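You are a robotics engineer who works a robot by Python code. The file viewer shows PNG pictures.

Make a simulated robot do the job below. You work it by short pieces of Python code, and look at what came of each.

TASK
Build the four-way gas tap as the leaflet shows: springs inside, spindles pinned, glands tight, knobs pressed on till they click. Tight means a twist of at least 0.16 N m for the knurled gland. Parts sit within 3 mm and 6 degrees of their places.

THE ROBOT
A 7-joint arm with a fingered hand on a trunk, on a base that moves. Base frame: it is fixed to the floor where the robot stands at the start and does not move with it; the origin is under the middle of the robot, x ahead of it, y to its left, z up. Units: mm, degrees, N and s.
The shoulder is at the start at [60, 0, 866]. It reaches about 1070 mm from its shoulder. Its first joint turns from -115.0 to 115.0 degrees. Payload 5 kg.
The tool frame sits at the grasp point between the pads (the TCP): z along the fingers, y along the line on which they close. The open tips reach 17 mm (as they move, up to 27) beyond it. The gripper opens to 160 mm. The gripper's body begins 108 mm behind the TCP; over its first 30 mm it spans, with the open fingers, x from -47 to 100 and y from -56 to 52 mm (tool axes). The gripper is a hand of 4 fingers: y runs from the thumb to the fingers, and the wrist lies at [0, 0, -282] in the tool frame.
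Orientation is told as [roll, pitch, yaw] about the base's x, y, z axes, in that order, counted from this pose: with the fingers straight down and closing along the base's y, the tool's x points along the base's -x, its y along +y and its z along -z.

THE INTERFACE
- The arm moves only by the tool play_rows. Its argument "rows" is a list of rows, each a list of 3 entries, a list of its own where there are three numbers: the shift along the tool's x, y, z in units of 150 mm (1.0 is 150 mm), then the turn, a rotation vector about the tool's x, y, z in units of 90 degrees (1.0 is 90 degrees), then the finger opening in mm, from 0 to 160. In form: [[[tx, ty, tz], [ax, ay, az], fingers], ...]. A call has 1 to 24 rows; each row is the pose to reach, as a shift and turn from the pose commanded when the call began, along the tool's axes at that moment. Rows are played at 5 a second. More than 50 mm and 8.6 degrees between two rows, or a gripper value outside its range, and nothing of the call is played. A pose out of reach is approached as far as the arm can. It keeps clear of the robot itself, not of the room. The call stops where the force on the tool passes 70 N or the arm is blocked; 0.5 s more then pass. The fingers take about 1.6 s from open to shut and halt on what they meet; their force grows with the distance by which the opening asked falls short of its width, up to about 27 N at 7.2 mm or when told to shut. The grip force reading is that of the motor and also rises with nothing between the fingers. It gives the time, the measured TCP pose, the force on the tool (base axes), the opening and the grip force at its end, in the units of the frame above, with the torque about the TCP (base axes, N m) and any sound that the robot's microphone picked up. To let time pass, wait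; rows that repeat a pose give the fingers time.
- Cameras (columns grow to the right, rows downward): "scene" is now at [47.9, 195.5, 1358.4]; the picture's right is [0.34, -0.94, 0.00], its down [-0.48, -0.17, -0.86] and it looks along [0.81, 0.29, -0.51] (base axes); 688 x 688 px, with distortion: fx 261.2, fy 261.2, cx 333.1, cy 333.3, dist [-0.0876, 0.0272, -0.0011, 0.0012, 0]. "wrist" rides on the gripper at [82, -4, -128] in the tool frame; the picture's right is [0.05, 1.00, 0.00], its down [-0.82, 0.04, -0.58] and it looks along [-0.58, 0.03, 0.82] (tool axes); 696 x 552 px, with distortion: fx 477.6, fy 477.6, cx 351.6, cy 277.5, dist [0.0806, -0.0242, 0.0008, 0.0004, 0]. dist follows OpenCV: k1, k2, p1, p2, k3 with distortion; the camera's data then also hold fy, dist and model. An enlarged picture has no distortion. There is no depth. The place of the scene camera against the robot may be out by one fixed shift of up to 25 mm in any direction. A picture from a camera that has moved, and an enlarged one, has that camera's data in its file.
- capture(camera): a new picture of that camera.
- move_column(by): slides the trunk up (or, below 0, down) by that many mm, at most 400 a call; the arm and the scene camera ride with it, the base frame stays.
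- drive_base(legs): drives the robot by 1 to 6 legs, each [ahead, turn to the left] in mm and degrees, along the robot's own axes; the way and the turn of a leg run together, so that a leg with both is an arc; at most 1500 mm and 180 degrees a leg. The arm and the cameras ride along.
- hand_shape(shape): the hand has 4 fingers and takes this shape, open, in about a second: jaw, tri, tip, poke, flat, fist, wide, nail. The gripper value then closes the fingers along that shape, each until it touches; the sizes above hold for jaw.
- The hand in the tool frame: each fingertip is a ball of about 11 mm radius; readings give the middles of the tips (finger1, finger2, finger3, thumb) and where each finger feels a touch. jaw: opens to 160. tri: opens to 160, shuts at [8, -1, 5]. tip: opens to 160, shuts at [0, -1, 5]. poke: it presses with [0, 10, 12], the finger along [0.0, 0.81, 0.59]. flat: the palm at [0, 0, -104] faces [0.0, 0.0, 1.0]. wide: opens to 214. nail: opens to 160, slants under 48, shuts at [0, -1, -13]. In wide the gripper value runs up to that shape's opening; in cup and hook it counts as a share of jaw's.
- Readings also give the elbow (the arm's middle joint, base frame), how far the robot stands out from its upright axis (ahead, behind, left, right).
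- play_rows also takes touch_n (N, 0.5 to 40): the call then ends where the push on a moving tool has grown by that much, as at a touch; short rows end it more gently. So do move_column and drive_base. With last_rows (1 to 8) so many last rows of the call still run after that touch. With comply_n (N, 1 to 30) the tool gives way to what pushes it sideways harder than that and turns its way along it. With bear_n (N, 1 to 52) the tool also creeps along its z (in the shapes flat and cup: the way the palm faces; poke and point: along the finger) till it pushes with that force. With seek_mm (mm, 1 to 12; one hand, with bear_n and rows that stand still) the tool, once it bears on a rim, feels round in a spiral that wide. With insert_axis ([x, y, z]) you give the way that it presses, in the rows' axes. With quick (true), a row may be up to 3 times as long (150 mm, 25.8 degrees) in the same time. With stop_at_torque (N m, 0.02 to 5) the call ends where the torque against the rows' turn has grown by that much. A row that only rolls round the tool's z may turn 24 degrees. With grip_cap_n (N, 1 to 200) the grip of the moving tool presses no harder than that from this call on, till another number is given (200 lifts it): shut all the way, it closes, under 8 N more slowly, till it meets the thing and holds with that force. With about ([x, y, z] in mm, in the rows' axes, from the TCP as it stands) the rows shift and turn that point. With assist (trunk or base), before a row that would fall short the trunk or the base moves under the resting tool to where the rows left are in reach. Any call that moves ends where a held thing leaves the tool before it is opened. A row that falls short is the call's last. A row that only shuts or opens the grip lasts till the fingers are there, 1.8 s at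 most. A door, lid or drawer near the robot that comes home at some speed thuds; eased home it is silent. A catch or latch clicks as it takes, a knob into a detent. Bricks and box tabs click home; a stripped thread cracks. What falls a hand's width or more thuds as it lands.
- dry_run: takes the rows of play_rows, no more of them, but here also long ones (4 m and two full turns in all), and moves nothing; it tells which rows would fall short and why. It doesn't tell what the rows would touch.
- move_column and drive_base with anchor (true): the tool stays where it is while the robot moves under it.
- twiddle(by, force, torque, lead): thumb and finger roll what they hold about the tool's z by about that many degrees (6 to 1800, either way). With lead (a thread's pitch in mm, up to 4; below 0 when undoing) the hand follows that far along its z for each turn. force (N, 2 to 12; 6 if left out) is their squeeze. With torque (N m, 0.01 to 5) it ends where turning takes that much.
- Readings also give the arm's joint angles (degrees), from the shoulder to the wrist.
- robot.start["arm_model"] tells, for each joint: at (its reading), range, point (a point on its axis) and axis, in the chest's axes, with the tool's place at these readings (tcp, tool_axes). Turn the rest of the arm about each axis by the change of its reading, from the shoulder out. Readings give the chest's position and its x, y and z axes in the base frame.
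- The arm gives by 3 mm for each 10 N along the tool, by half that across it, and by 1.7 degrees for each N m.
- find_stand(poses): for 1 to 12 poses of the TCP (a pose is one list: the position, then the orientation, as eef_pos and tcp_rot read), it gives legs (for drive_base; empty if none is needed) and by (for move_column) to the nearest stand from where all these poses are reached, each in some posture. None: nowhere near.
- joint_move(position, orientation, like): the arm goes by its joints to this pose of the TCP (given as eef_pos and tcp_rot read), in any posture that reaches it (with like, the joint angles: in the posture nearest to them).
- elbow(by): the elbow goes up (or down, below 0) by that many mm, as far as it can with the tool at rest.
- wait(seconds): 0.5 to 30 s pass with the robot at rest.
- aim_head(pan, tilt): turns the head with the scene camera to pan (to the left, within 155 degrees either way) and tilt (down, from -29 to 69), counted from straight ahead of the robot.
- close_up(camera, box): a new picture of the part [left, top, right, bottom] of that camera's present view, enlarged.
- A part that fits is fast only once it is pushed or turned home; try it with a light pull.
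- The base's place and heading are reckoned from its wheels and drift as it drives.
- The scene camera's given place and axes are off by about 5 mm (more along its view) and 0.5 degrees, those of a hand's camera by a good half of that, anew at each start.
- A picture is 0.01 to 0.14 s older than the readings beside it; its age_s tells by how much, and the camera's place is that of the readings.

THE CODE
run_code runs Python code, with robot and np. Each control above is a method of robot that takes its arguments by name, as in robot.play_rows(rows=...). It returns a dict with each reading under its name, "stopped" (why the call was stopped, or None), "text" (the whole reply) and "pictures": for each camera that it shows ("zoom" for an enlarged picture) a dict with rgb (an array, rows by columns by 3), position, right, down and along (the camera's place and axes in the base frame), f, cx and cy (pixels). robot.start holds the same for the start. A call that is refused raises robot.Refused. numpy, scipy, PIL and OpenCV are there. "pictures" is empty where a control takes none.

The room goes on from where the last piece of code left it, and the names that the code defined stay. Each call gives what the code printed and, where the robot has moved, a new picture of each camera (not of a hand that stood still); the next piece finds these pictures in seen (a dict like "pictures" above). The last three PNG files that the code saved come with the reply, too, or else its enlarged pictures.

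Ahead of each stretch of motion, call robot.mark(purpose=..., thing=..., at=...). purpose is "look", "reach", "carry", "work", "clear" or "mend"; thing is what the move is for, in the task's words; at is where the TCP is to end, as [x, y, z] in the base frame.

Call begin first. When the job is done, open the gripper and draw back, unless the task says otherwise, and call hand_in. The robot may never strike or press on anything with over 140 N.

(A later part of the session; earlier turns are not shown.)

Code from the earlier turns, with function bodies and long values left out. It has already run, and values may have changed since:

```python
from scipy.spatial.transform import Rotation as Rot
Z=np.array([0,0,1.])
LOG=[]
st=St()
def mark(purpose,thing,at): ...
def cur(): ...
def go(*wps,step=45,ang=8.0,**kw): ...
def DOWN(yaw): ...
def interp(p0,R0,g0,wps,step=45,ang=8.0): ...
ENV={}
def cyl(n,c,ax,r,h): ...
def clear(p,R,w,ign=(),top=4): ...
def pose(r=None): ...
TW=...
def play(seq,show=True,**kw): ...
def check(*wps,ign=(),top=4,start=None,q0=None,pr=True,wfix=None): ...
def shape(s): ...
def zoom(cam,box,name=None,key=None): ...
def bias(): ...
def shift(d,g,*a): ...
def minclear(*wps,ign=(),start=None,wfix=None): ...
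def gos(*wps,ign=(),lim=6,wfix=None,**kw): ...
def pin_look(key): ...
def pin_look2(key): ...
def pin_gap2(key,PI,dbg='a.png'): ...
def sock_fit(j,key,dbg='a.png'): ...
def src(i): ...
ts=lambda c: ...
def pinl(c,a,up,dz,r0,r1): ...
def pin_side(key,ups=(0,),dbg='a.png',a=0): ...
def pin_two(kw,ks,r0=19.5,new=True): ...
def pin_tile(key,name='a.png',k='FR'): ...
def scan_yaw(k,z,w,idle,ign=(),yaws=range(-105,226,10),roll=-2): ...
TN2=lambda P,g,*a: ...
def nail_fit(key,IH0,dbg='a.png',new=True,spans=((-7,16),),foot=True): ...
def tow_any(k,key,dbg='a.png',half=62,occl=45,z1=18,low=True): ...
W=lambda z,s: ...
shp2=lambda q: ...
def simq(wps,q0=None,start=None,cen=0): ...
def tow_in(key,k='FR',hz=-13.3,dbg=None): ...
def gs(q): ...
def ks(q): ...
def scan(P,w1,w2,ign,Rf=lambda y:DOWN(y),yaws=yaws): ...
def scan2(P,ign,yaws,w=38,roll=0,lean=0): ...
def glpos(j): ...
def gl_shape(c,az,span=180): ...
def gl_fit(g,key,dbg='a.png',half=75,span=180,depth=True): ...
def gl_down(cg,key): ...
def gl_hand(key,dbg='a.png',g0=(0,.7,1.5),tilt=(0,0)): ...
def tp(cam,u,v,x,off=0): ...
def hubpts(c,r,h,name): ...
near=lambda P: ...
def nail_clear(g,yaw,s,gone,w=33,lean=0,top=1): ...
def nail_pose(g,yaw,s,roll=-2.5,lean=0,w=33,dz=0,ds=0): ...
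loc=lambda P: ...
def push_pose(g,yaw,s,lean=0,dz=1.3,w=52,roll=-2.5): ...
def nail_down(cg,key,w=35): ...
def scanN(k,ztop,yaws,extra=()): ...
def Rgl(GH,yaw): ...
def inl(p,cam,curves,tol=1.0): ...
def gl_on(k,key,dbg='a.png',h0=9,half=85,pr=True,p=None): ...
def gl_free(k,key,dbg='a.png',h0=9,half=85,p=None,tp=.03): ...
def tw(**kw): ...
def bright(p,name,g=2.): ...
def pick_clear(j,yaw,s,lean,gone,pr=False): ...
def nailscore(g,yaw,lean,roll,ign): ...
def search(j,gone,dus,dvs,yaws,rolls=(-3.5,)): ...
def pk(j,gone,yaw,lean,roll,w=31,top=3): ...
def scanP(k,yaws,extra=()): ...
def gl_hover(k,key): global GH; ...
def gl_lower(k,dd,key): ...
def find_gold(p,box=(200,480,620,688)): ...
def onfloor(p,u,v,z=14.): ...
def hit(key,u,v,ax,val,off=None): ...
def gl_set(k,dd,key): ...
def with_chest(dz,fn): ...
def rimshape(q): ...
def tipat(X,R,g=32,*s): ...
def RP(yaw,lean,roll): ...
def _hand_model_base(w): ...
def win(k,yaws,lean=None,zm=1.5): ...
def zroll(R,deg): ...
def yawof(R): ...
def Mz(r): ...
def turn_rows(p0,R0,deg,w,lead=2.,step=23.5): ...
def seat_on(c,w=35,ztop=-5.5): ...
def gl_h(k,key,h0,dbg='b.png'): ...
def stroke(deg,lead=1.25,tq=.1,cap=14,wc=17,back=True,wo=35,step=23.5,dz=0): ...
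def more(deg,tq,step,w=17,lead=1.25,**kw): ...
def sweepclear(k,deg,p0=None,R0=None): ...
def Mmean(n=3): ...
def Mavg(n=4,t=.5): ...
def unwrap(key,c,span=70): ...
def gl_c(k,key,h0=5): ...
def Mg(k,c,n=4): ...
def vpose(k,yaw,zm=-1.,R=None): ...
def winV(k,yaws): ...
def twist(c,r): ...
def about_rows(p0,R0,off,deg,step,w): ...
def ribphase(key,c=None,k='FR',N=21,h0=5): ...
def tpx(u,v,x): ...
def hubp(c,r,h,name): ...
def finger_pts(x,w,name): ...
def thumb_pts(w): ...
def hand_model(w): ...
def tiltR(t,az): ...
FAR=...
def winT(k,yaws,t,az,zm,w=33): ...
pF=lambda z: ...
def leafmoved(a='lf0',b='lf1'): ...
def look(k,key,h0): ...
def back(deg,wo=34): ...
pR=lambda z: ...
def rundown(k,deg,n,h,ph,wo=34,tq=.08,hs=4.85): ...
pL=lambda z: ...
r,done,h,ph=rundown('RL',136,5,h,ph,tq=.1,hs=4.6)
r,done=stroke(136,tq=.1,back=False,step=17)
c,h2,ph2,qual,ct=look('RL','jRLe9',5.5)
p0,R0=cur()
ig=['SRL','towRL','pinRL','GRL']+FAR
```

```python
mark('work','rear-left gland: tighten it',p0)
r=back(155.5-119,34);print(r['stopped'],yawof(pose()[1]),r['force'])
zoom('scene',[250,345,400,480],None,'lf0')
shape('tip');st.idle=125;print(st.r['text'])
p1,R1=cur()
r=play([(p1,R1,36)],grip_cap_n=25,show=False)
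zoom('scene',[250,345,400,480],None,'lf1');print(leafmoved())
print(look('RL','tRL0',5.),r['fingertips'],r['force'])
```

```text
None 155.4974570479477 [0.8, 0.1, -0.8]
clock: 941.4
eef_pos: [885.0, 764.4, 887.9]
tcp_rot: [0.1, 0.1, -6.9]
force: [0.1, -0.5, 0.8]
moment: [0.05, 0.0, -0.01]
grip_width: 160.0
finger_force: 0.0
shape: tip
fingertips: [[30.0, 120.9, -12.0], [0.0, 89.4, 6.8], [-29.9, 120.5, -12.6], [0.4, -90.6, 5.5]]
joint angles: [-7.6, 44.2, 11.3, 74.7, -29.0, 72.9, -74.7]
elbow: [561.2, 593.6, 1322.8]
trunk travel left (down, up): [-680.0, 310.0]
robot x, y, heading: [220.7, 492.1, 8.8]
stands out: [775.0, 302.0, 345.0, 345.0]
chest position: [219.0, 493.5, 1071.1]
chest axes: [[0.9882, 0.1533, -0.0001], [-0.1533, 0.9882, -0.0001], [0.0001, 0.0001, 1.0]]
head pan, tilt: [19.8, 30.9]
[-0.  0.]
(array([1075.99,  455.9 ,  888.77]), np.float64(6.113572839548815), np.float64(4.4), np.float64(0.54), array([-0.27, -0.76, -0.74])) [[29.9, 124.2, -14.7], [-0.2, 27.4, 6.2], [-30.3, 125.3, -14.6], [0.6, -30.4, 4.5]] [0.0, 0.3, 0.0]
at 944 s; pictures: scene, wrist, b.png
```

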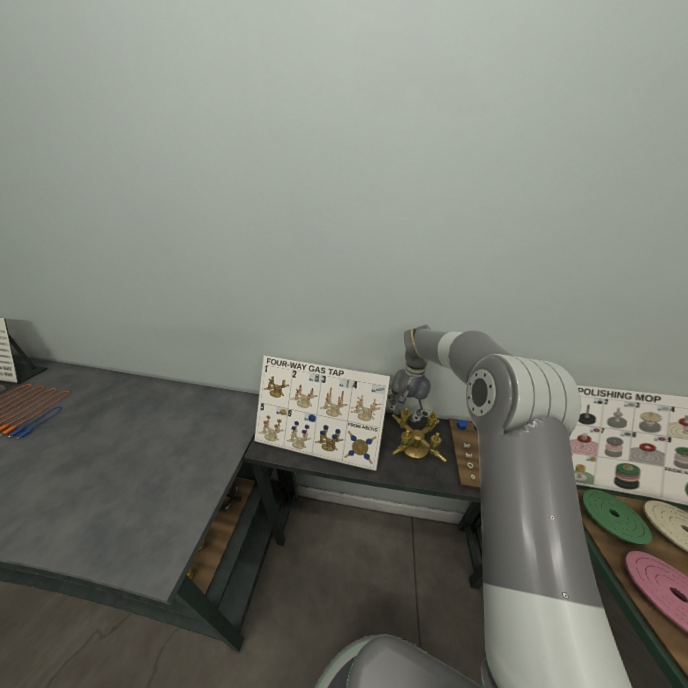

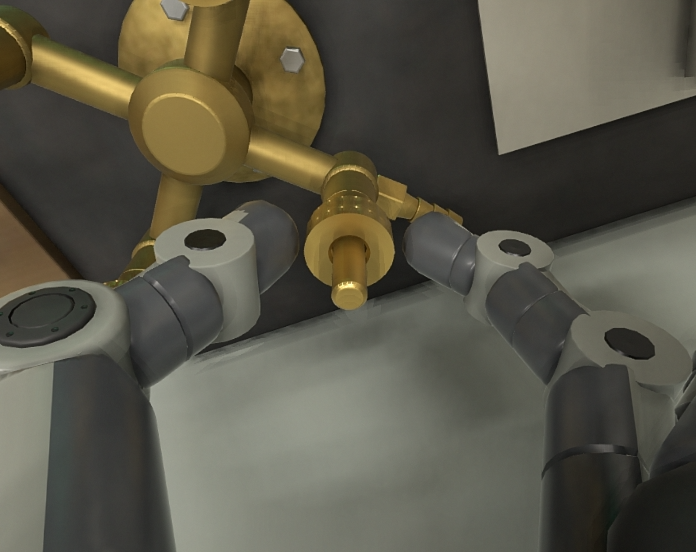

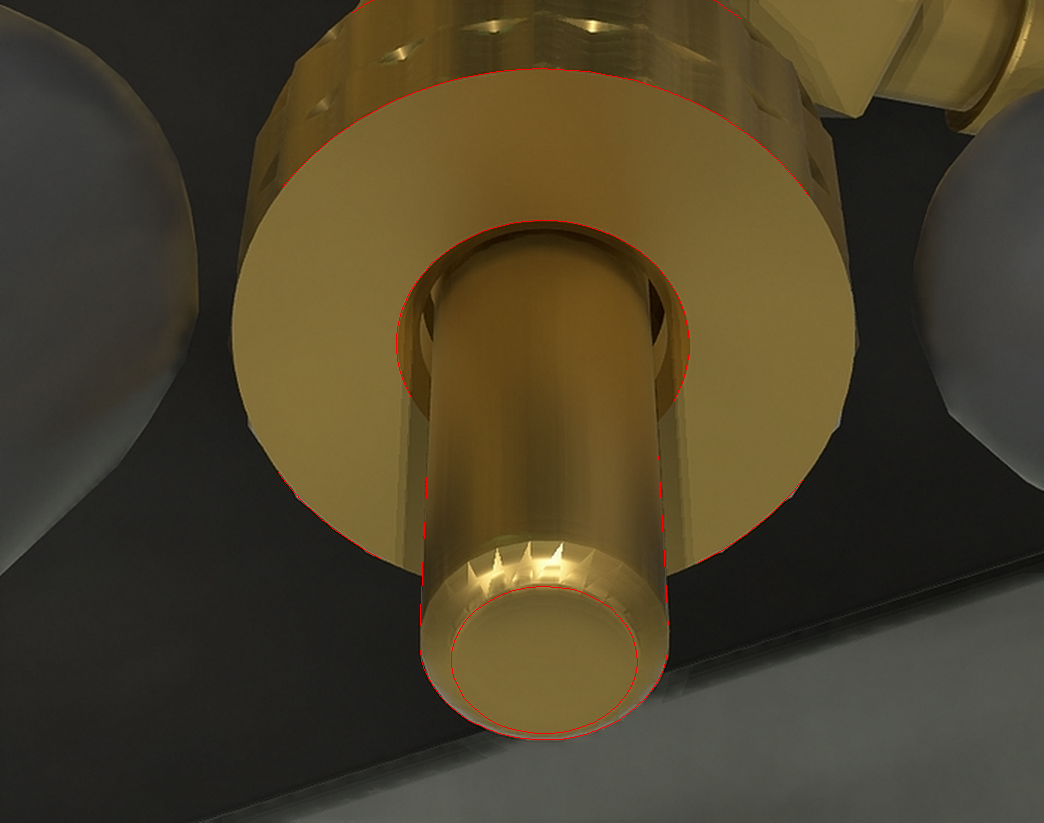

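```python
st.shape='jaw'
for yaw in (152,160,165,168,171):
    print(yaw,min(a for w in range(0,175,6) for a in clear(p0,DOWN(yaw),w,ig+['GRR','SRR','towRR','pinRR','GFR','SFR','towFR'],6) if a[2].startswith(('f1','f3'))))
st.shape='tip'
print([ (l['clock'],l['finger_force'],l['fingertips'][0]) for l in LOG if l.get('shape') in('tip','nail') and l['finger_force']>12][:12])
```

```text
152 (8.8, 'wall', 'f3hub')
160 (21.7, 'wall', 'f3hub')
165 (24.0, 'gusset', 'f1hub')
168 (10.9, 'leaflet', 'f1prox')
171 (9.3, 'leaflet', 'f1prox')
[(200.7, 15.4, [30.8, 94.3, 3.7]), (262.0, 19.8, [30.0, 107.5, -0.5]), (348.7, 20.6, [29.5, 94.7, 5.2]), (378.8, 20.2, [29.5, 95.4, 4.3]), (460.3, 20.2, [30.0, 108.5, -0.8]), (480.6, 19.7, [30.5, 93.8, 5.9])]
at 944 s; pictures: none, as the robot has not moved
```

```python
p1,R1=cur()
r=play(turn_rows(p1,R1,-15.5,36,lead=0,step=8),show=False);print(r['force'],r['moment'],r['stopped'])
p1,R1=cur()
r=play([(p1,R1,10)],grip_cap_n=200,show=False);print(r['grip_width'],r['finger_force'],r['force'],r['moment'],r['fingertips'],r.get('touch'))
c,h,ph,qual,ct=look('RL','tRL1',5.);print(h,ph,qual,ct,twist(c,r))
if not r['stopped'] and np.linalg.norm(r['force'])<12:
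    r,done=more(17,.3,2.5,w=10)
    c,h,ph2,qual,ct=look('RL','tRL2',5.);print(h,ph2,qual,ct,twist(c,r),r['fingertips'])
```

```text
[0.0, -0.3, -0.1] [0.02, -0.03, -0.02] None
24.8 27.0 [0.3, -1.1, 0.0] [0.01, 0.02, 0.04] [[30.5, 111.8, -5.1], [0.0, 21.1, 4.8], [-30.2, 111.4, -5.2], [0.6, -23.5, 4.4]] [None, [-0.5, 13.8, 5.0], None, [1.1, -15.7, 3.5]]
5.903404526506479 4.6 0.57 [ 0.56 -0.26 -1.72] (np.float64(0.03933189504292131), array([-0.12, -1.13, -0.  ]))
t=948.0 w,gf,M (25.0, 27.3, [0.04, -0.03, 0.24]) turned 16.9 F=[0.5, -2.2, -0.2] stop=None sound=None touch=[None, [0.0, 14.1, 4.7], None, [-0.1, -14.6, 3.7]]
6.141809403965189 17.7 0.53 [ 0.52 -0.03 -1.68] (np.float64(0.23886794984460175), array([-0.8 , -2.11,  0.18])) [[29.7, 95.8, 4.9], [0.0, 21.1, 4.8], [-29.7, 94.2, 5.4], [0.6, -23.5, 4.4]]
at 948 s; pictures: scene, wrist, b.png
```

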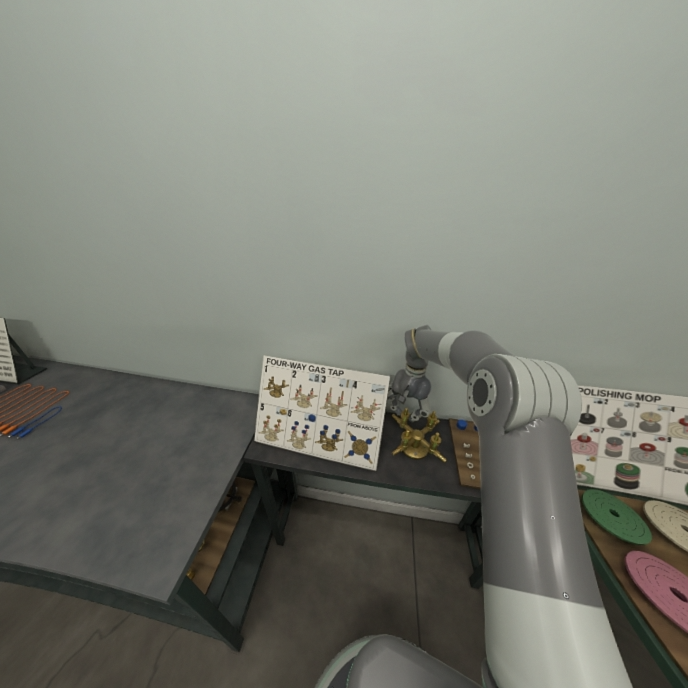

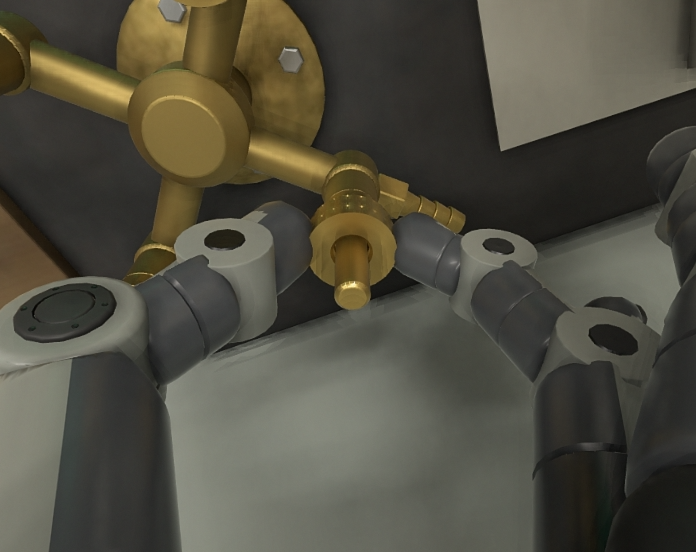

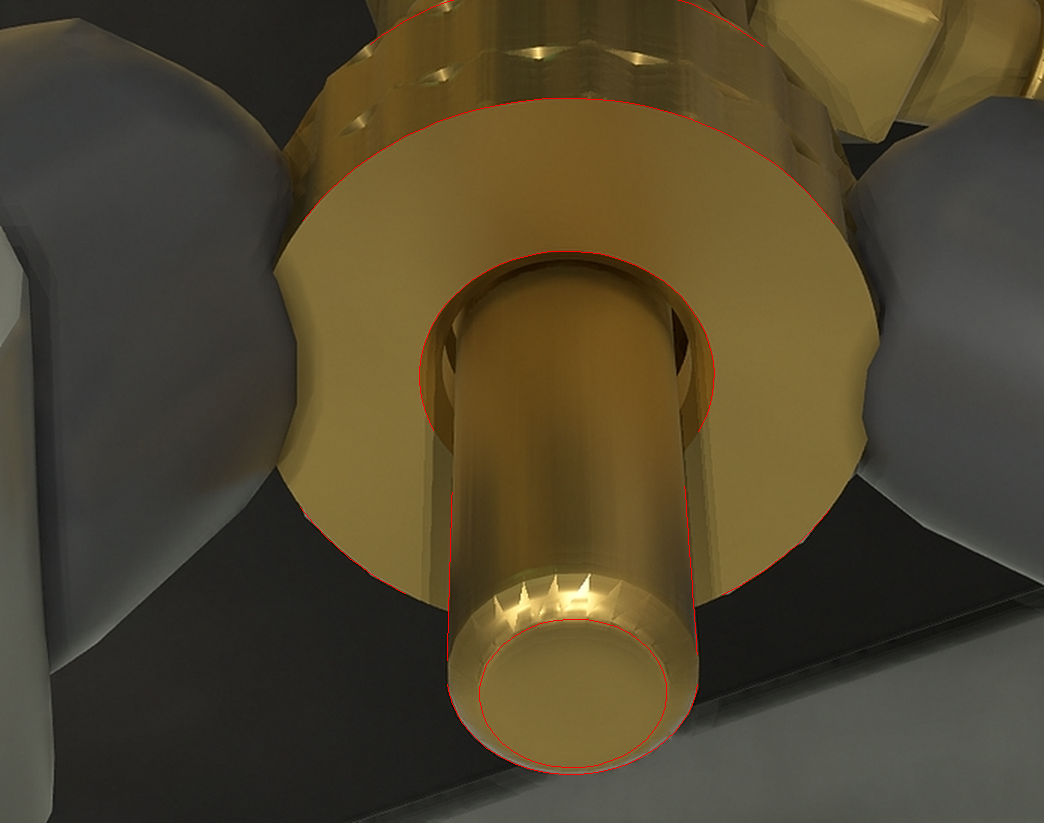

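```python
Mg('RL',c,2)
print([ (l['clock'],l['moment'][2]) for l in LOG[-14:]])
c,h,ph2,qual,ct=look('RL','tRL3',5.);print(h,ph2,qual,ct)
```

```text
Mz [0.21 0.25] about gland 0.229 F tool [-0.43 -2.72 -0.23]
[(927.0, 0.04), (929.5, 0.0), (930.4, -0.01), (932.1, 0.02), (934.8, -0.05), (935.6, 0.01), (937.8, 0.11), (940.5, 0.0), (941.4, -0.01), (944.3, -0.04), (945.2, -0.02), (946.3, 0.04), (948.0, 0.24), (949.1, 0.25)]
6.096688315692677 17.7 0.53 [ 0.42 -0.05 -1.57]
at 949 s; pictures: scene, wrist, b.png
```

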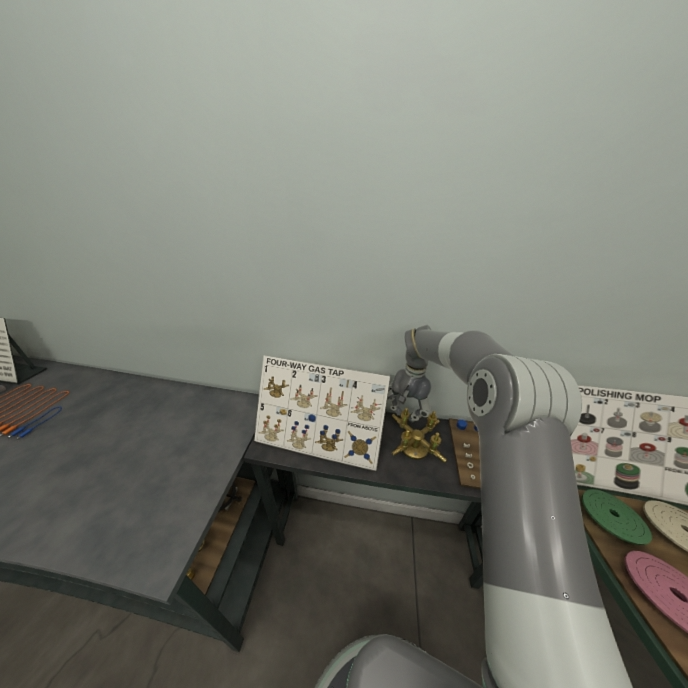

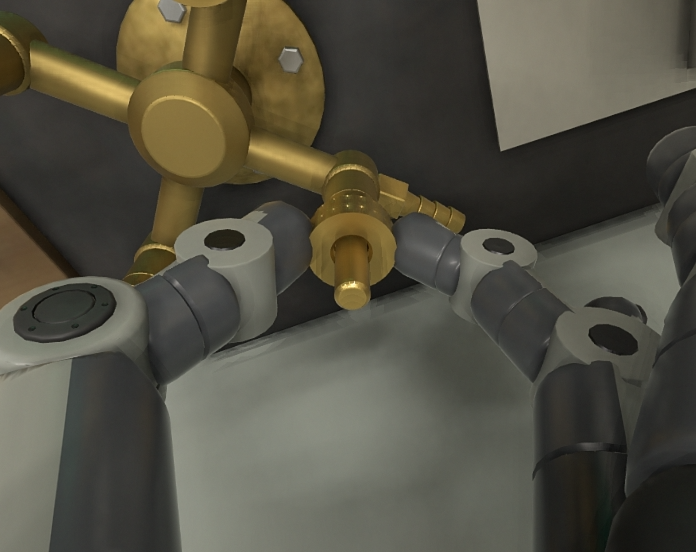

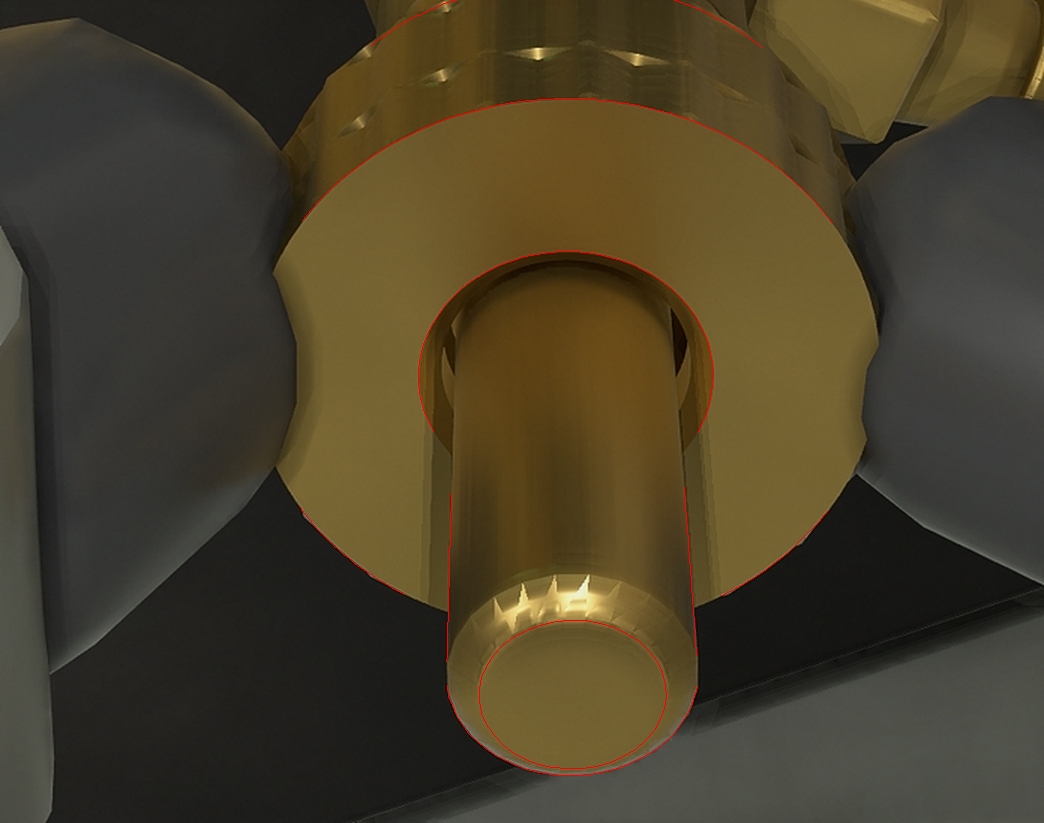

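```python
def wins(k,z=5.6,lim=3,w=(36,24),ys=np.arange(-110,261,3),extra=()):
    out=[]
    for y in ys:
        o=[]
        for idle,w_ in((125,w[0]),(95,w[1])):
            st.idle=idle;o.append(clear(TW[k]+Z*z,DOWN(y),w_,['S'+k,'tow'+k,'pin'+k,'G'+k]+FAR+list(extra),1)[0])
        if min(o)[0]>=lim: out.append((int(y),)+min(o))
    st.idle=125;return out
for k in('RR','FR','FL'):
    print(k);[print('  ',a) for a in wins(k)]
```

```text
RR
   (-53, 4.1, 'GFR', 'f3in')
   (-50, 8.3, 'GFR', 'f3in')
   (-47, 12.4, 'wall', 'cam')
   (-44, 9.0, 'wall', 'cam')
   (-41, 5.8, 'wall', 'cam')
   (223, 6.5, 'GFL', 'f1')
   (226, 7.8, 'GFL', 'f3')
   (229, 4.2, 'GFL', 'f3')
FR
   (-110, 19.3, 'SRR', 'thumbbig')
   (-107, 18.1, 'SRR', 'thumbbig')
   (-104, 17.5, 'SRR', 'thumbbig')
   (-101, 17.5, 'SRR', 'thumbbig')
   (-98, 18.3, 'SRR', 'thumbbig')
   (-95, 18.3, 'SRR', 'thumbbig')
   (-92, 18.6, 'SRR', 'thumbbig')
   (-89, 18.5, 'SRR', 'thumbbig')
   (-86, 18.4, 'SRR', 'thumbbig')
   (-83, 18.2, 'SRR', 'thumbbig')
   (-80, 17.7, 'SRR', 'thumbbig')
   (-77, 17.4, 'SRR', 'thumbbig')
   (-74, 17.8, 'SRR', 'thumbbig')
   (-71, 18.9, 'SRR', 'thumbbig')
   (-68, 20.5, 'SRR', 'thumbbig')
   (-65, 22.8, 'SRR', 'thumbbig')
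   (-62, 22.6, 'hub', 'thumbnail')
   (-59, 22.4, 'hub', 'thumbnail')
   (-56, 22.2, 'hub', 'thumbnail')
   (-53, 22.1, 'hub', 'thumbnail')
   (-50, 22.1, 'hub', 'thumbnail')
   (-47, 22.1, 'hub', 'thumbnail')
   (-44, 22.2, 'hub', 'thumbnail')
   (-41, 22.1, 'hub', 'thumbnail')
   (-38, 22.1, 'hub', 'thumbnail')
   (-35, 22.2, 'hub', 'thumbnail')
   (-32, 22.3, 'hub', 'thumbnail')
   (-29, 22.5, 'hub', 'thumbnail')
   (-26, 22.8, 'hub', 'thumbnail')
   (-23, 21.2, 'SFL', 'thumbbig')
   (-20, 19.4, 'SFL', 'thumbbig')
   (-17, 18.1, 'SFL', 'thumbbig')
   (-14, 17.5, 'SFL', 'thumbbig')
   (-11, 17.6, 'SFL', 'thumbbig')
   (-8, 18.3, 'SFL', 'thumbbig')
   (-5, 18.3, 'SFL', 'thumbbig')
   (-2, 18.7, 'SFL', 'thumbbig')
   (1, 18.6, 'SFL', 'thumbbig')
   (4, 18.5, 'SFL', 'thumbbig')
   (7, 18.3, 'SFL', 'thumbbig')
   (10, 17.7, 'SFL', 'thumbbig')
   (13, 17.4, 'SFL', 'thumbbig')
   (16, 17.8, 'SFL', 'thumbbig')
   (19, 18.9, 'SFL', 'thumbbig')
   (22, 20.6, 'SFL', 'thumbbig')
   (25, 22.8, 'SFL', 'thumbbig')
   (28, 24.3, 'towbFR', 'f2nail')
   (31, 24.3, 'towbFR', 'f2nail')
   (34, 24.3, 'towbFR', 'f2nail')
   (37, 24.3, 'towbFR', 'f2nail')
   (40, 22.5, 'GRR', 'f1in')
   (43, 18.4, 'GRR', 'f1in')
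   (46, 14.0, 'GRR', 'f1in')
   (49, 9.7, 'GRR', 'f1in')
   (52, 5.4, 'GRR', 'f1in')
   (133, 6.5, 'GRL', 'f1')
   (136, 7.8, 'GRL', 'f3')
   (139, 4.2, 'GRL', 'f3')
   (217, 4.1, 'GFL', 'f3in')
   (220, 8.3, 'GFL', 'f3in')
   (223, 12.6, 'GFL', 'f3in')
   (226, 17.0, 'GFL', 'f3in')
   (229, 21.2, 'GFL', 'f3in')
   (232, 24.3, 'towbFR', 'f2nail')
   (235, 24.3, 'towbFR', 'f2nail')
   (238, 24.3, 'towbFR', 'f2nail')
   (241, 24.3, 'towbFR', 'f2nail')
   (244, 23.5, 'SRR', 'thumbbig')
   (247, 21.2, 'SRR', 'thumbbig')
   (250, 19.3, 'SRR', 'thumbbig')
   (253, 18.1, 'SRR', 'thumbbig')
   (256, 17.5, 'SRR', 'thumbbig')
   (259, 17.5, 'SRR', 'thumbbig')
FL
   (-110, 19.4, 'SRL', 'thumbbig')
   (-107, 18.1, 'SRL', 'thumbbig')
   (-104, 17.5, 'SRL', 'thumbbig')
   (-101, 17.6, 'SRL', 'thumbbig')
   (-98, 18.3, 'SRL', 'thumbbig')
   (-95, 18.4, 'SRL', 'thumbbig')
   (-92, 18.7, 'SRL', 'thumbbig')
   (-89, 18.6, 'SRL', 'thumbbig')
   (-86, 18.5, 'SRL', 'thumbbig')
   (-83, 18.3, 'SRL', 'thumbbig')
   (-80, 17.7, 'SRL', 'thumbbig')
   (-77, 17.5, 'SRL', 'thumbbig')
   (-74, 17.9, 'SRL', 'thumbbig')
   (-71, 18.9, 'SRL', 'thumbbig')
   (-68, 20.6, 'SRL', 'thumbbig')
   (-65, 22.8, 'SRL', 'thumbbig')
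   (-62, 24.3, 'towbFL', 'f2nail')
   (-59, 24.3, 'towbFL', 'f2nail')
   (-56, 22.4, 'leaflet', 'thumbbig')
   (-53, 19.0, 'leaflet', 'thumbbig')
   (-50, 15.7, 'leaflet', 'thumbbig')
   (-47, 12.6, 'leaflet', 'thumbbig')
   (-44, 9.0, 'leaflet', 'thumbbig')
   (-41, 5.7, 'leaflet', 'thumbbig')
   (-38, 3.2, 'leaflet', 'thumbbig')
   (214, 6.8, 'leaflet', 'f3in')
   (217, 11.0, 'leaflet', 'f3in')
   (220, 15.1, 'leaflet', 'f3in')
   (223, 16.1, 'leaflet', 'box')
   (226, 15.9, 'leaflet', 'box')
   (229, 16.2, 'leaflet', 'box')
   (232, 17.0, 'leaflet', 'box')
   (235, 18.4, 'leaflet', 'box')
   (238, 20.1, 'leaflet', 'box')
   (241, 22.3, 'leaflet', 'box')
   (244, 22.8, 'hub', 'thumbnail')
   (247, 21.2, 'SRL', 'thumbbig')
   (250, 19.4, 'SRL', 'thumbbig')
   (253, 18.1, 'SRL', 'thumbbig')
   (256, 17.5, 'SRL', 'thumbbig')
   (259, 17.6, 'SRL', 'thumbbig')
at 949 s; pictures: none, as the robot has not moved
```

```python
st.idle=125;p1,R1=cur();print(p1,yawof(R1))
pk=lambda k,z:TW[k]+Z*z
for h1 in(46,50,54):
  for y1 in(154,156,158):
    wp=[(p1+Z*h1,DOWN(y1),36),(np.array([1066,385,p1[2]+h1+4]),DOWN(y1+2),38),(np.array([1040,360,945]),DOWN(190),38),(pk('FR',56),DOWN(240),38),(pk('FR',20),DOWN(240),38)]
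    print(h1,y1,[minclear(wp[i],start=(wp[i-1][:2] if i else None),ign=['GRL','towRL'] if i==0 else ()) for i in range(5)])
print([(l['clock'],l['sound'],l['force']) for l in LOG if l.get('sound')])
```

```text
[1076.    454.3   890.15] 154.0
46 154 [(-0.8, 'leaflet', 'f1'), (2.6, 'leaflet', 'f1'), (18.3, 'leaflet', 'f1'), (13.1, 'SFR', 'f2nail'), (6.6, 'GFR', 'f2tip')]
46 156 [(-2.1, 'leaflet', 'f1'), (1.3, 'leaflet', 'f1'), (18.0, 'leaflet', 'f1'), (13.1, 'SFR', 'f2nail'), (6.6, 'GFR', 'f2tip')]
46 158 [(-3.1, 'leaflet', 'f1'), (0.1, 'leaflet', 'f1'), (17.6, 'leaflet', 'f1'), (13.1, 'SFR', 'f2nail'), (6.6, 'GFR', 'f2tip')]
50 154 [(-2.4, 'leaflet', 'f1'), (1.1, 'leaflet', 'f1'), (17.9, 'leaflet', 'f1'), (13.1, 'SFR', 'f2nail'), (6.6, 'GFR', 'f2tip')]
50 156 [(-3.4, 'leaflet', 'f1'), (-0.0, 'leaflet', 'f1'), (17.5, 'leaflet', 'f1'), (13.1, 'SFR', 'f2nail'), (6.6, 'GFR', 'f2tip')]
50 158 [(-4.7, 'leaflet', 'f1'), (-1.5, 'leaflet', 'f1'), (17.2, 'leaflet', 'f1'), (13.1, 'SFR', 'f2nail'), (6.6, 'GFR', 'f2tip')]
54 154 [(-3.7, 'leaflet', 'f1'), (-0.2, 'leaflet', 'f1'), (17.5, 'leaflet', 'f1'), (13.1, 'SFR', 'f2nail'), (6.6, 'GFR', 'f2tip')]
54 156 [(-4.9, 'leaflet', 'f1'), (-1.6, 'leaflet', 'f1'), (16.9, 'leaflet', 'f1'), (13.1, 'SFR', 'f2nail'), (6.6, 'GFR', 'f2tip')]
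54 158 [(-6.2, 'leaflet', 'f1'), (-3.0, 'leaflet', 'f1'), (16.6, 'leaflet', 'f1'), (13.1, 'SFR', 'f2nail'), (6.6, 'GFR', 'f2tip')]
[]
at 949 s; pictures: none, as the robot has not moved
```

```python
res=[]
ig3=[k for k in FAR]
for w in(60,76,90):
  for du in(-4,0,4):
    for dv in(-14,-20,-28):
      for y1 in(153,155):
        wp=[(p1+[du*.4,dv*.35,14],DOWN(154),w),(p1+[du,dv,44],DOWN(y1),w),(np.array([1070,385,946]),DOWN(y1+2),w)]
        m=min(a for p,R,g in interp(p1,R1,w,wp,6,3) for a in clear(p,R,w,ig3,4) if a[2]!='palm')
        res.append((m,w,du,dv,y1))
res.sort(reverse=True);[print(a) for a in res[:8]]
print(set(k for l in LOG for k in l.keys()))
```

```text
((9.6, 'wall', 'f3'), 90, -4, -20, 155)
((9.6, 'wall', 'f3'), 90, -4, -20, 153)
((9.6, 'wall', 'f3'), 90, -4, -28, 155)
((9.6, 'wall', 'f3'), 90, -4, -28, 153)
((9.1, 'wall', 'f3'), 90, 0, -14, 155)
((9.1, 'wall', 'f3'), 90, 0, -20, 155)
((9.1, 'wall', 'f3'), 90, 0, -28, 155)
((9.1, 'wall', 'f3'), 76, 0, -14, 155)
{'stopped in row 12', 'joint angles', 'touch', 'fingers rolled', 'force', 'stopped in row 4', 'stopped', 'stopped in row 8', 'trunk travel left (down, up)', 'chest position', 'heard', 'stopped in row 5', 'mean force', 'stopped in row 23', 'text', 'moment', 'stopped in row 13', 'shape', "joints allow a turn about the tool's z of", 'finger_force', 'chest axes', 'tcp_rot', 'stopped in row 11', 'stopped in row 14', 'clock', 'fingertips', 'elbow', 'stopped in row 20', 'grip_width', 'stopped in row 7', 'stopped in row 10', 'stands out', 'strokes', 'stopped in row 2', 'head pan, tilt', 'stopped in row 6', 'robot x, y, heading', 'stopped in row 3', 'eef_pos'}
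at 949 s; pictures: none, as the robot has not moved
```

```python
for l in LOG:
    if l.get('heard'): print(l['clock'],l['heard'],l['force'],l['stopped'])
```

```text
38.5 thud [-0.1, 0.1, -0.3] stopped in row 8: the held thing left the tool; the commanded pose is now the measured one
202.8 snap [-1.0, 0.4, 2.5] None
262.0 snap [2.0, 4.6, -0.9] None
378.8 snap [0.5, 3.0, 0.9] None
460.3 snap [3.7, 4.0, -1.2] None
at 949 s; pictures: none, as the robot has not moved
```

```python
wp=[(p1+[-.5,-6,14],DOWN(154.5),78),(p1+[-1,-19,45],DOWN(155),78),(np.array([1066,385,946]),DOWN(157),60),(np.array([1036,360,948]),DOWN(192),44),(pk('FR',54),DOWN(240),38),(pk('FR',26),DOWN(240),38,25)]
st.g=78
print([minclear(wp[i],start=(wp[i-1][:2] if i else None),wfix=(78,78,70,50,38,38)[i]) for i in range(6)])
print(minclear(wp[2],start=wp[1][:2],wfix=60))
check(*wp)
st.g=10
```

```text
[(9.6, 'wall', 'f3'), (10.7, 'wall', 'f3'), (7.4, 'SRL', 'f2nail'), (16.4, 'leaflet', 'f1'), (13.0, 'SFR', 'f2nail'), (10.3, 'GFR', 'f2tip')]
(5.9, 'SRL', 'f2nail')
clear [(6.0, 'SRL', 'f2nail', 8), (9.8, 'wall', 'f3', 0), (10.3, 'GFR', 'f2tip', 45), (11.5, 'leaflet', 'palm', 0)] of 45 | arm (50.2, 'wall') q [  14.   32.   28.   96.  -36.   66. -158.] margin 13 ikerr 0.0
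at 949 s; pictures: none, as the robot has not moved
```

```python
wp=[(p1+[-.5,-6,14],DOWN(154.5),78,15),(p1+[-1,-22,48],DOWN(155),78,20),(np.array([1066,385,950]),DOWN(157),74,30),(np.array([1036,360,950]),DOWN(192),44),(pk('FR',56),DOWN(240),38),(pk('FR',26),DOWN(240),38,20)]
st.g=78;print(minclear(*wp));st.g=10
mark('clear','rear-left gland',wp[1][0])
r=play([(p1,R1,78)],grip_cap_n=25,show=False);print(r['fingertips'],r['force'])
print(look('RL','tRL4',5.)[1:])
zoom('scene',[250,345,400,480],None,'lf0')
mark('reach','front-right gland: tighten it',pk('FR',5.6))
r=gos(*wp,lim=7);print(r.get('heard'))
zoom('scene',[250,345,400,480],None,'lf1');print(leafmoved())
print(look('FR','tFR0',5.),bias())
```

```text
(9.6, 'wall', 'f3')
[[29.9, 120.7, -12.5], [0.4, 49.0, 6.0], [-29.8, 123.7, -14.3], [0.9, -51.2, 3.9]] [-0.4, 0.5, -0.2]
(np.float64(6.307033362512994), np.float64(17.8), np.float64(0.52), array([-0.41, -0.16, -1.03]))
t=955.2 pinch=[989.15 368.95 902.74] z=[ 0.02 -0.   -1.  ] x=[-0.5  -0.87 -0.01] err=[ 0.24  2.57 -2.66] F=[ 0.1  -0.35 -0.6 ] w=37.2 gf=0.2
None
[-0.11 -0.01]
(array([987.77, 368.24, 889.45]), np.float64(4.448948422868669), np.float64(14.4), np.float64(0.52), array([ 1.38,  0.1 , 18.48])) [ 0.24  2.57 -2.66]
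at 955 s; pictures: scene, wrist, b.png
```

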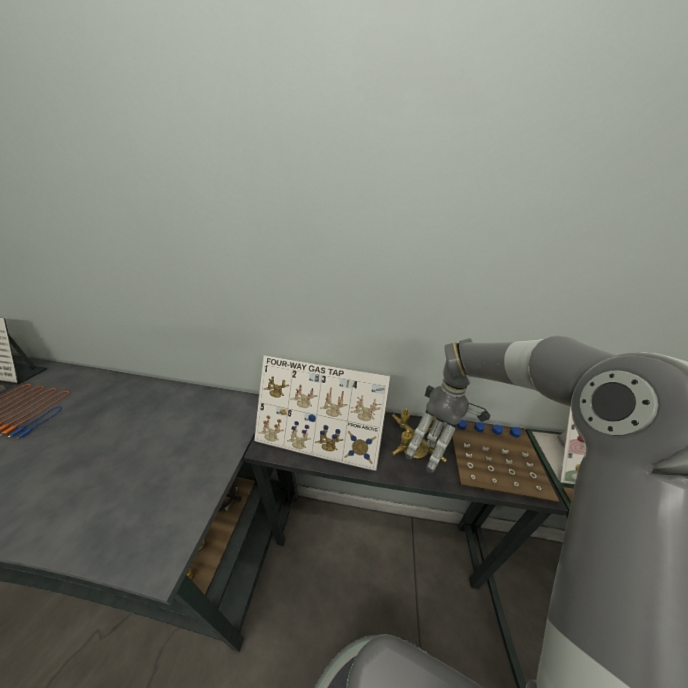

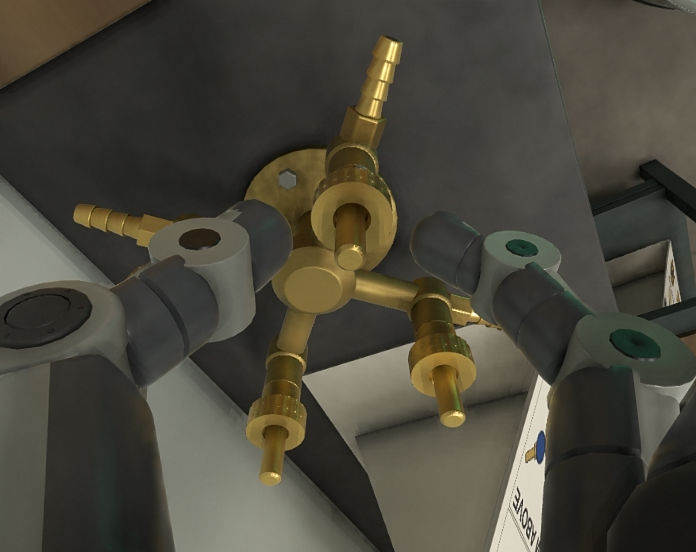

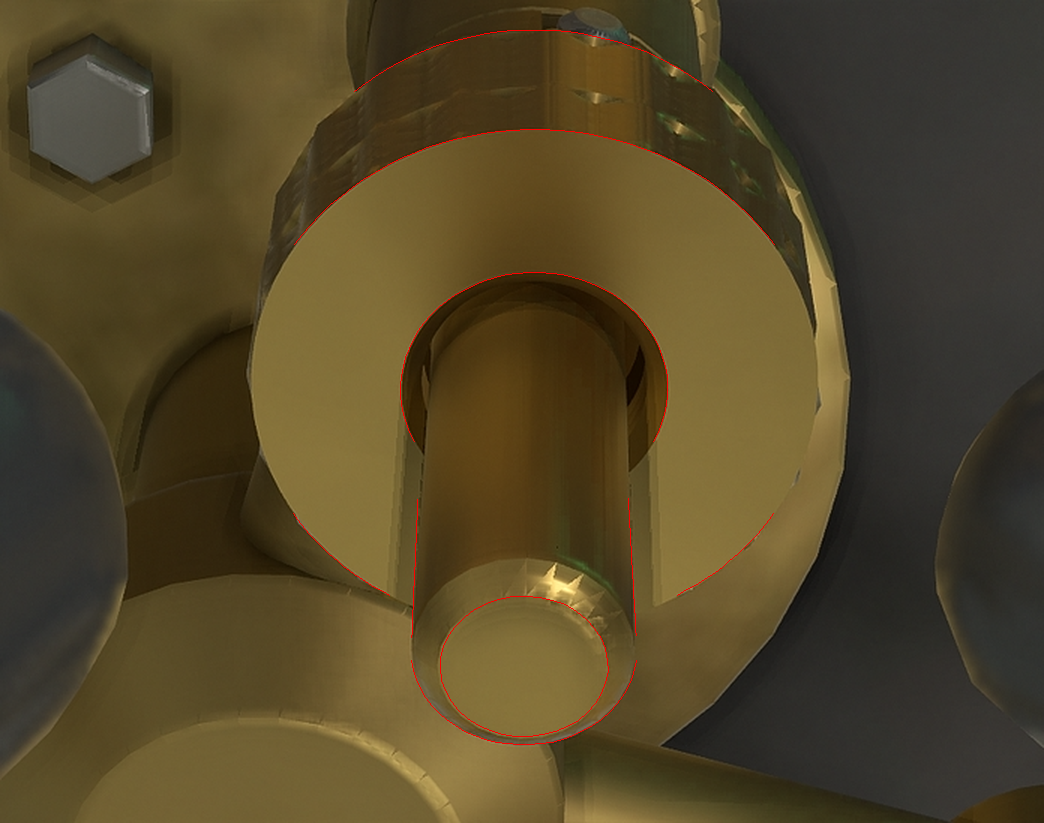

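```python
zoom('scene',[440,400,560,520],'a.png','kn_s0');zoom('scene',[452,412,532,452],'c.png','kn_s1')
def down_on(k,key,tgt=(.3,-.7,-1.),w=38):
    c,h,ph,qual,ct=look(k,key,5.);R=pose()[1];d=R@(ct-np.array(tgt))
    r=go(shift(d+Z*8,w,12),shift(d,w,8),show=False);print('down',r['stopped'],r['force']);return r
def tighten(k,degs,step=2.5,tq=.3):
    c,h,ph,qual,ct=look(k,f't{k}1',5.);print('open  ',round(h,2),ph,qual,ct)
    mark('work',NAME[k]+' gland: tighten it',cur()[0])
    p1,R1=cur();r=play([(p1,R1,10)],grip_cap_n=200,show=False)
    print('shut  ',r['grip_width'],r['finger_force'],r['force'],r['moment'],r.get('touch'))
    if r['stopped'] or np.linalg.norm(r['force'])>12: return r
    for d in degs:
        r,done=more(d,tq,step,w=10)
        c,h,ph2,qual,ct=look(k,f't{k}2',5.);print('turned',round(h,2),ph2,qual,ct,'gland turned',round((ph-ph2+4)%18-4,1),'twist',twist(c,r),r.get('heard'))
        if r['stopped']: break
    return r
NAME={'FR':'front-right','FL':'front-left','RR':'rear-right','RL':'rear-left'}
r=down_on('FR','tFR0')
if not r['stopped']: r=tighten('FR',[8,9])
```

```text
down None [0.7, 0.0, -0.9]
open   4.22 14.3 0.53 [-0.78 -1.39  0.45]
shut   26.2 26.9 [1.2, -2.4, -0.5] [-0.03, 0.03, 0.01] [None, [-1.2, 13.5, 4.8], None, [-1.4, -15.4, 2.4]]
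t=958.9 w,gf,M (26.2, 27.4, [0.02, 0.06, 0.21]) turned 7.5 F=[0.6, -2.2, -2.2] stop=None sound=None touch=[None, [0.7, 13.3, 5.6], None, [0.3, -16.2, 3.0]]
turned 3.93 12.9 0.52 [-0.33 -0.95 -0.25] gland turned 1.4 twist (np.float64(0.2122150237740129), array([ 1.88, -1.31,  2.19])) None
t=959.9 w,gf,M (26.1, 27.3, [0.02, 0.08, 0.28]) turned 8.5 F=[-1.2, -1.6, 0.7] stop=None sound=None touch=[None, [-0.6, 14.1, 4.9], None, [0.0, -15.5, 3.1]]
turned 4.16 7.7 0.46 [ 0.2  -0.82 -0.6 ] gland turned 6.6 twist (np.float64(0.28167429768040275), array([ 1.98,  0.29, -0.7 ])) None
at 960 s; pictures: scene, wrist, a.png, c.png, b.png
```

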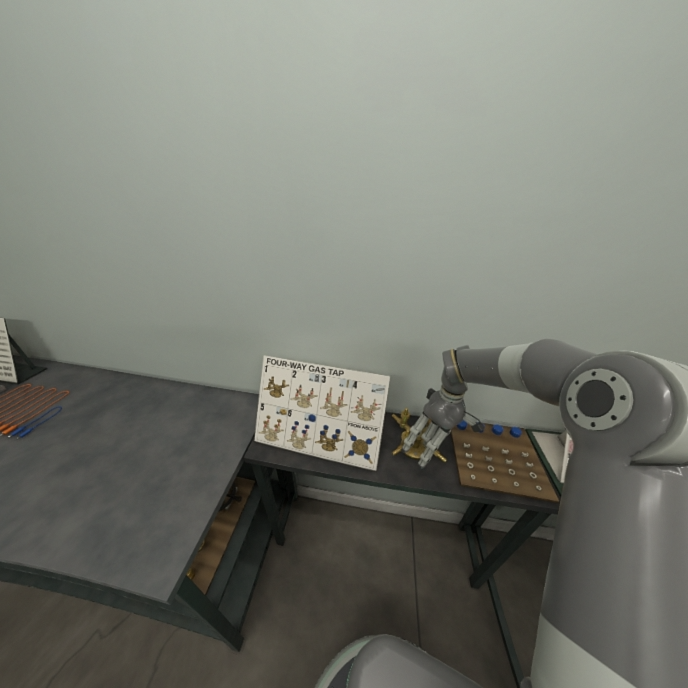

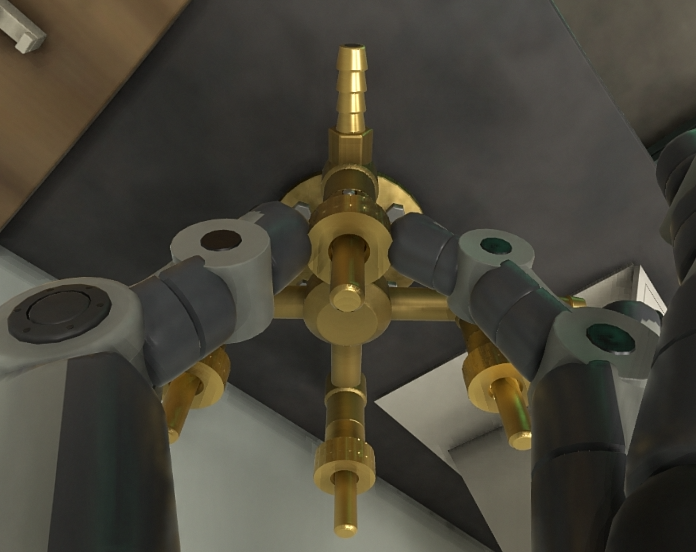

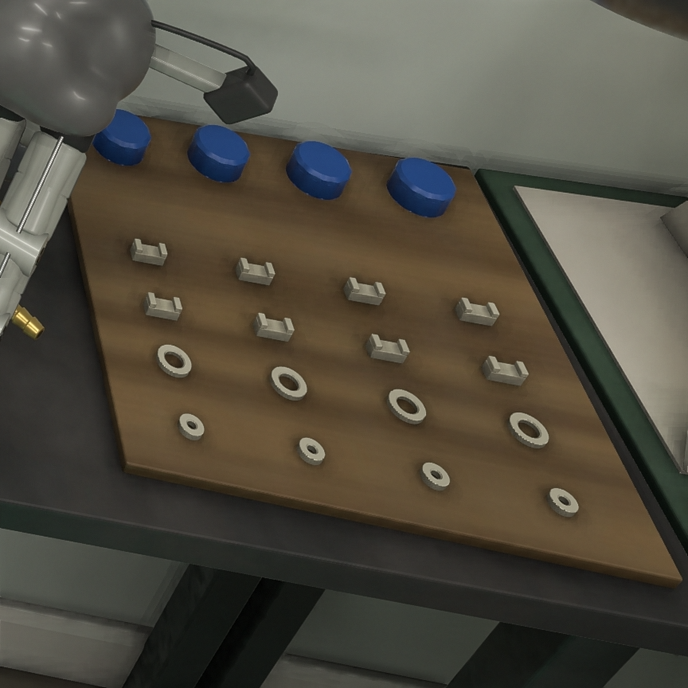

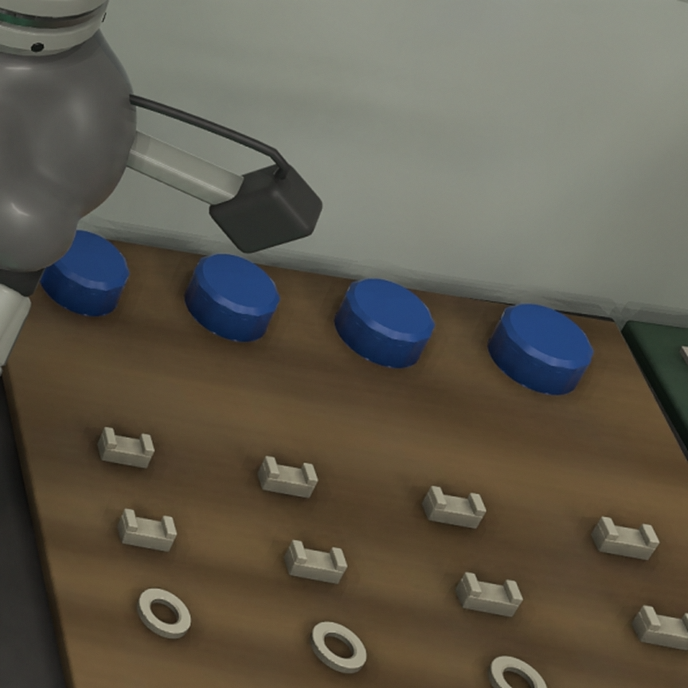

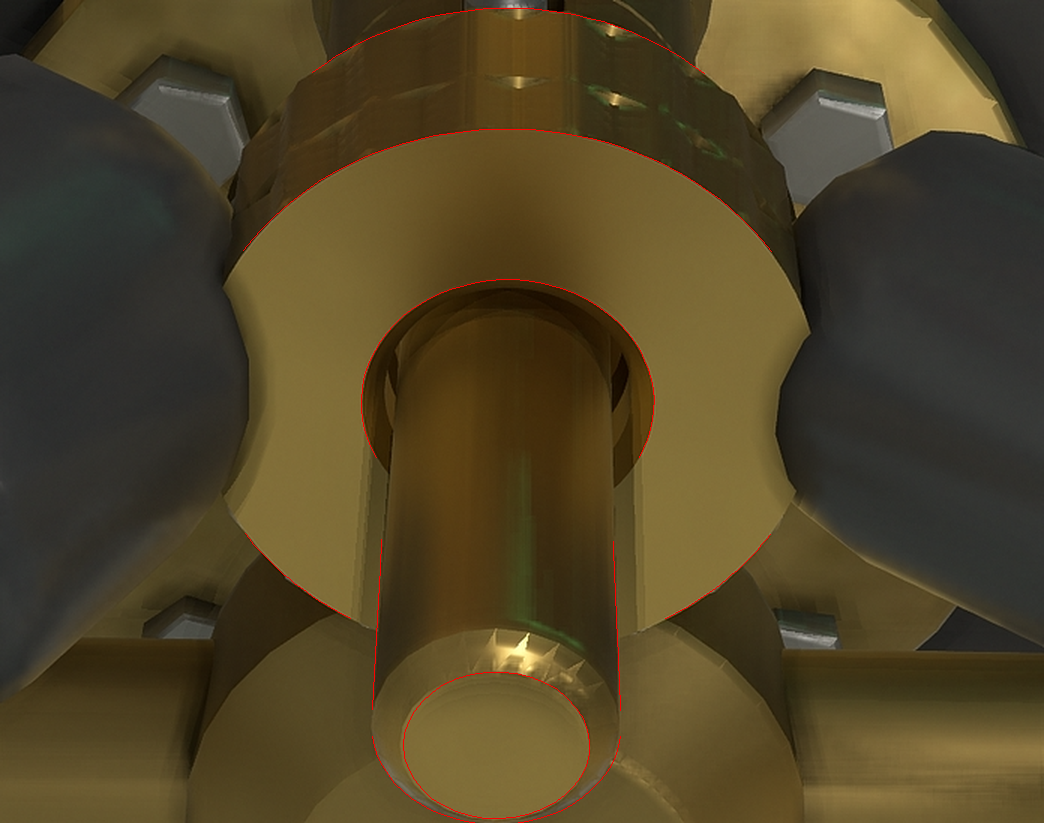

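```python
def hop(k0,k1,yaw,w=38,zup=55,look_z=26,lim=5):
    p1,R1=cur();b=bias()*[1,1,0]*.5
    a=pk(k0,zup)-b;e=pk(k1,zup)-b;Rm=R1@Rot.from_rotvec(Rot.from_matrix(R1.T@DOWN(yaw)).as_rotvec()*.5).as_matrix()
    wp=[(p1+Z*22,R1,w,25),(np.r_[p1[:2],a[2]],R1,w),((a+e)/2+Z*5,Rm,w),(e,DOWN(yaw),w),(pk(k1,look_z)-b,DOWN(yaw),w,20)]
    g=st.g;st.g=w;st.idle=125;m=minclear(*wp,ign=['G'+k0]);st.g=g;print(m)
    if m[0]<lim: raise RuntimeError(m)
    mark('clear',NAME[k0]+' gland',wp[1][0])
    r=play([(p1,R1,w)],grip_cap_n=25,show=False);print('released',look(k0,f't{k0}4',5.)[1:3],r['fingertips'][0])
    mark('reach',NAME[k1]+' gland: tighten it',pk(k1,5.6))
    return go(*wp)
r=hop('FR','FL',241)
print(look('FL','tFL0',5.))
zoom('scene',[440,400,560,520],'a.png','kn_s2');zoom('scene',[450,395,530,475],'c.png','kn_s3');
```

```text
(10.0, 'towFR', 'f2tip')
released (np.float64(4.090214599129181), np.float64(8.0)) [29.6, 124.9, -15.8]
t=964.0 pinch=[987.85 454.71 903.78] z=[ 0.02 -0.01 -1.  ] x=[-0.49 -0.87 -0.  ] err=[-0.18  1.72 -1.62] F=[-0.51  0.06 -0.7 ] w=39.4 gf=0.2
(array([988.31, 454.72, 889.19]), np.float64(5.6850418576040305), np.float64(7.0), np.float64(0.49), array([-0.2 , -1.08, 19.79]))
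at 964 s; pictures: scene, wrist, b.png, a.png, c.png
```

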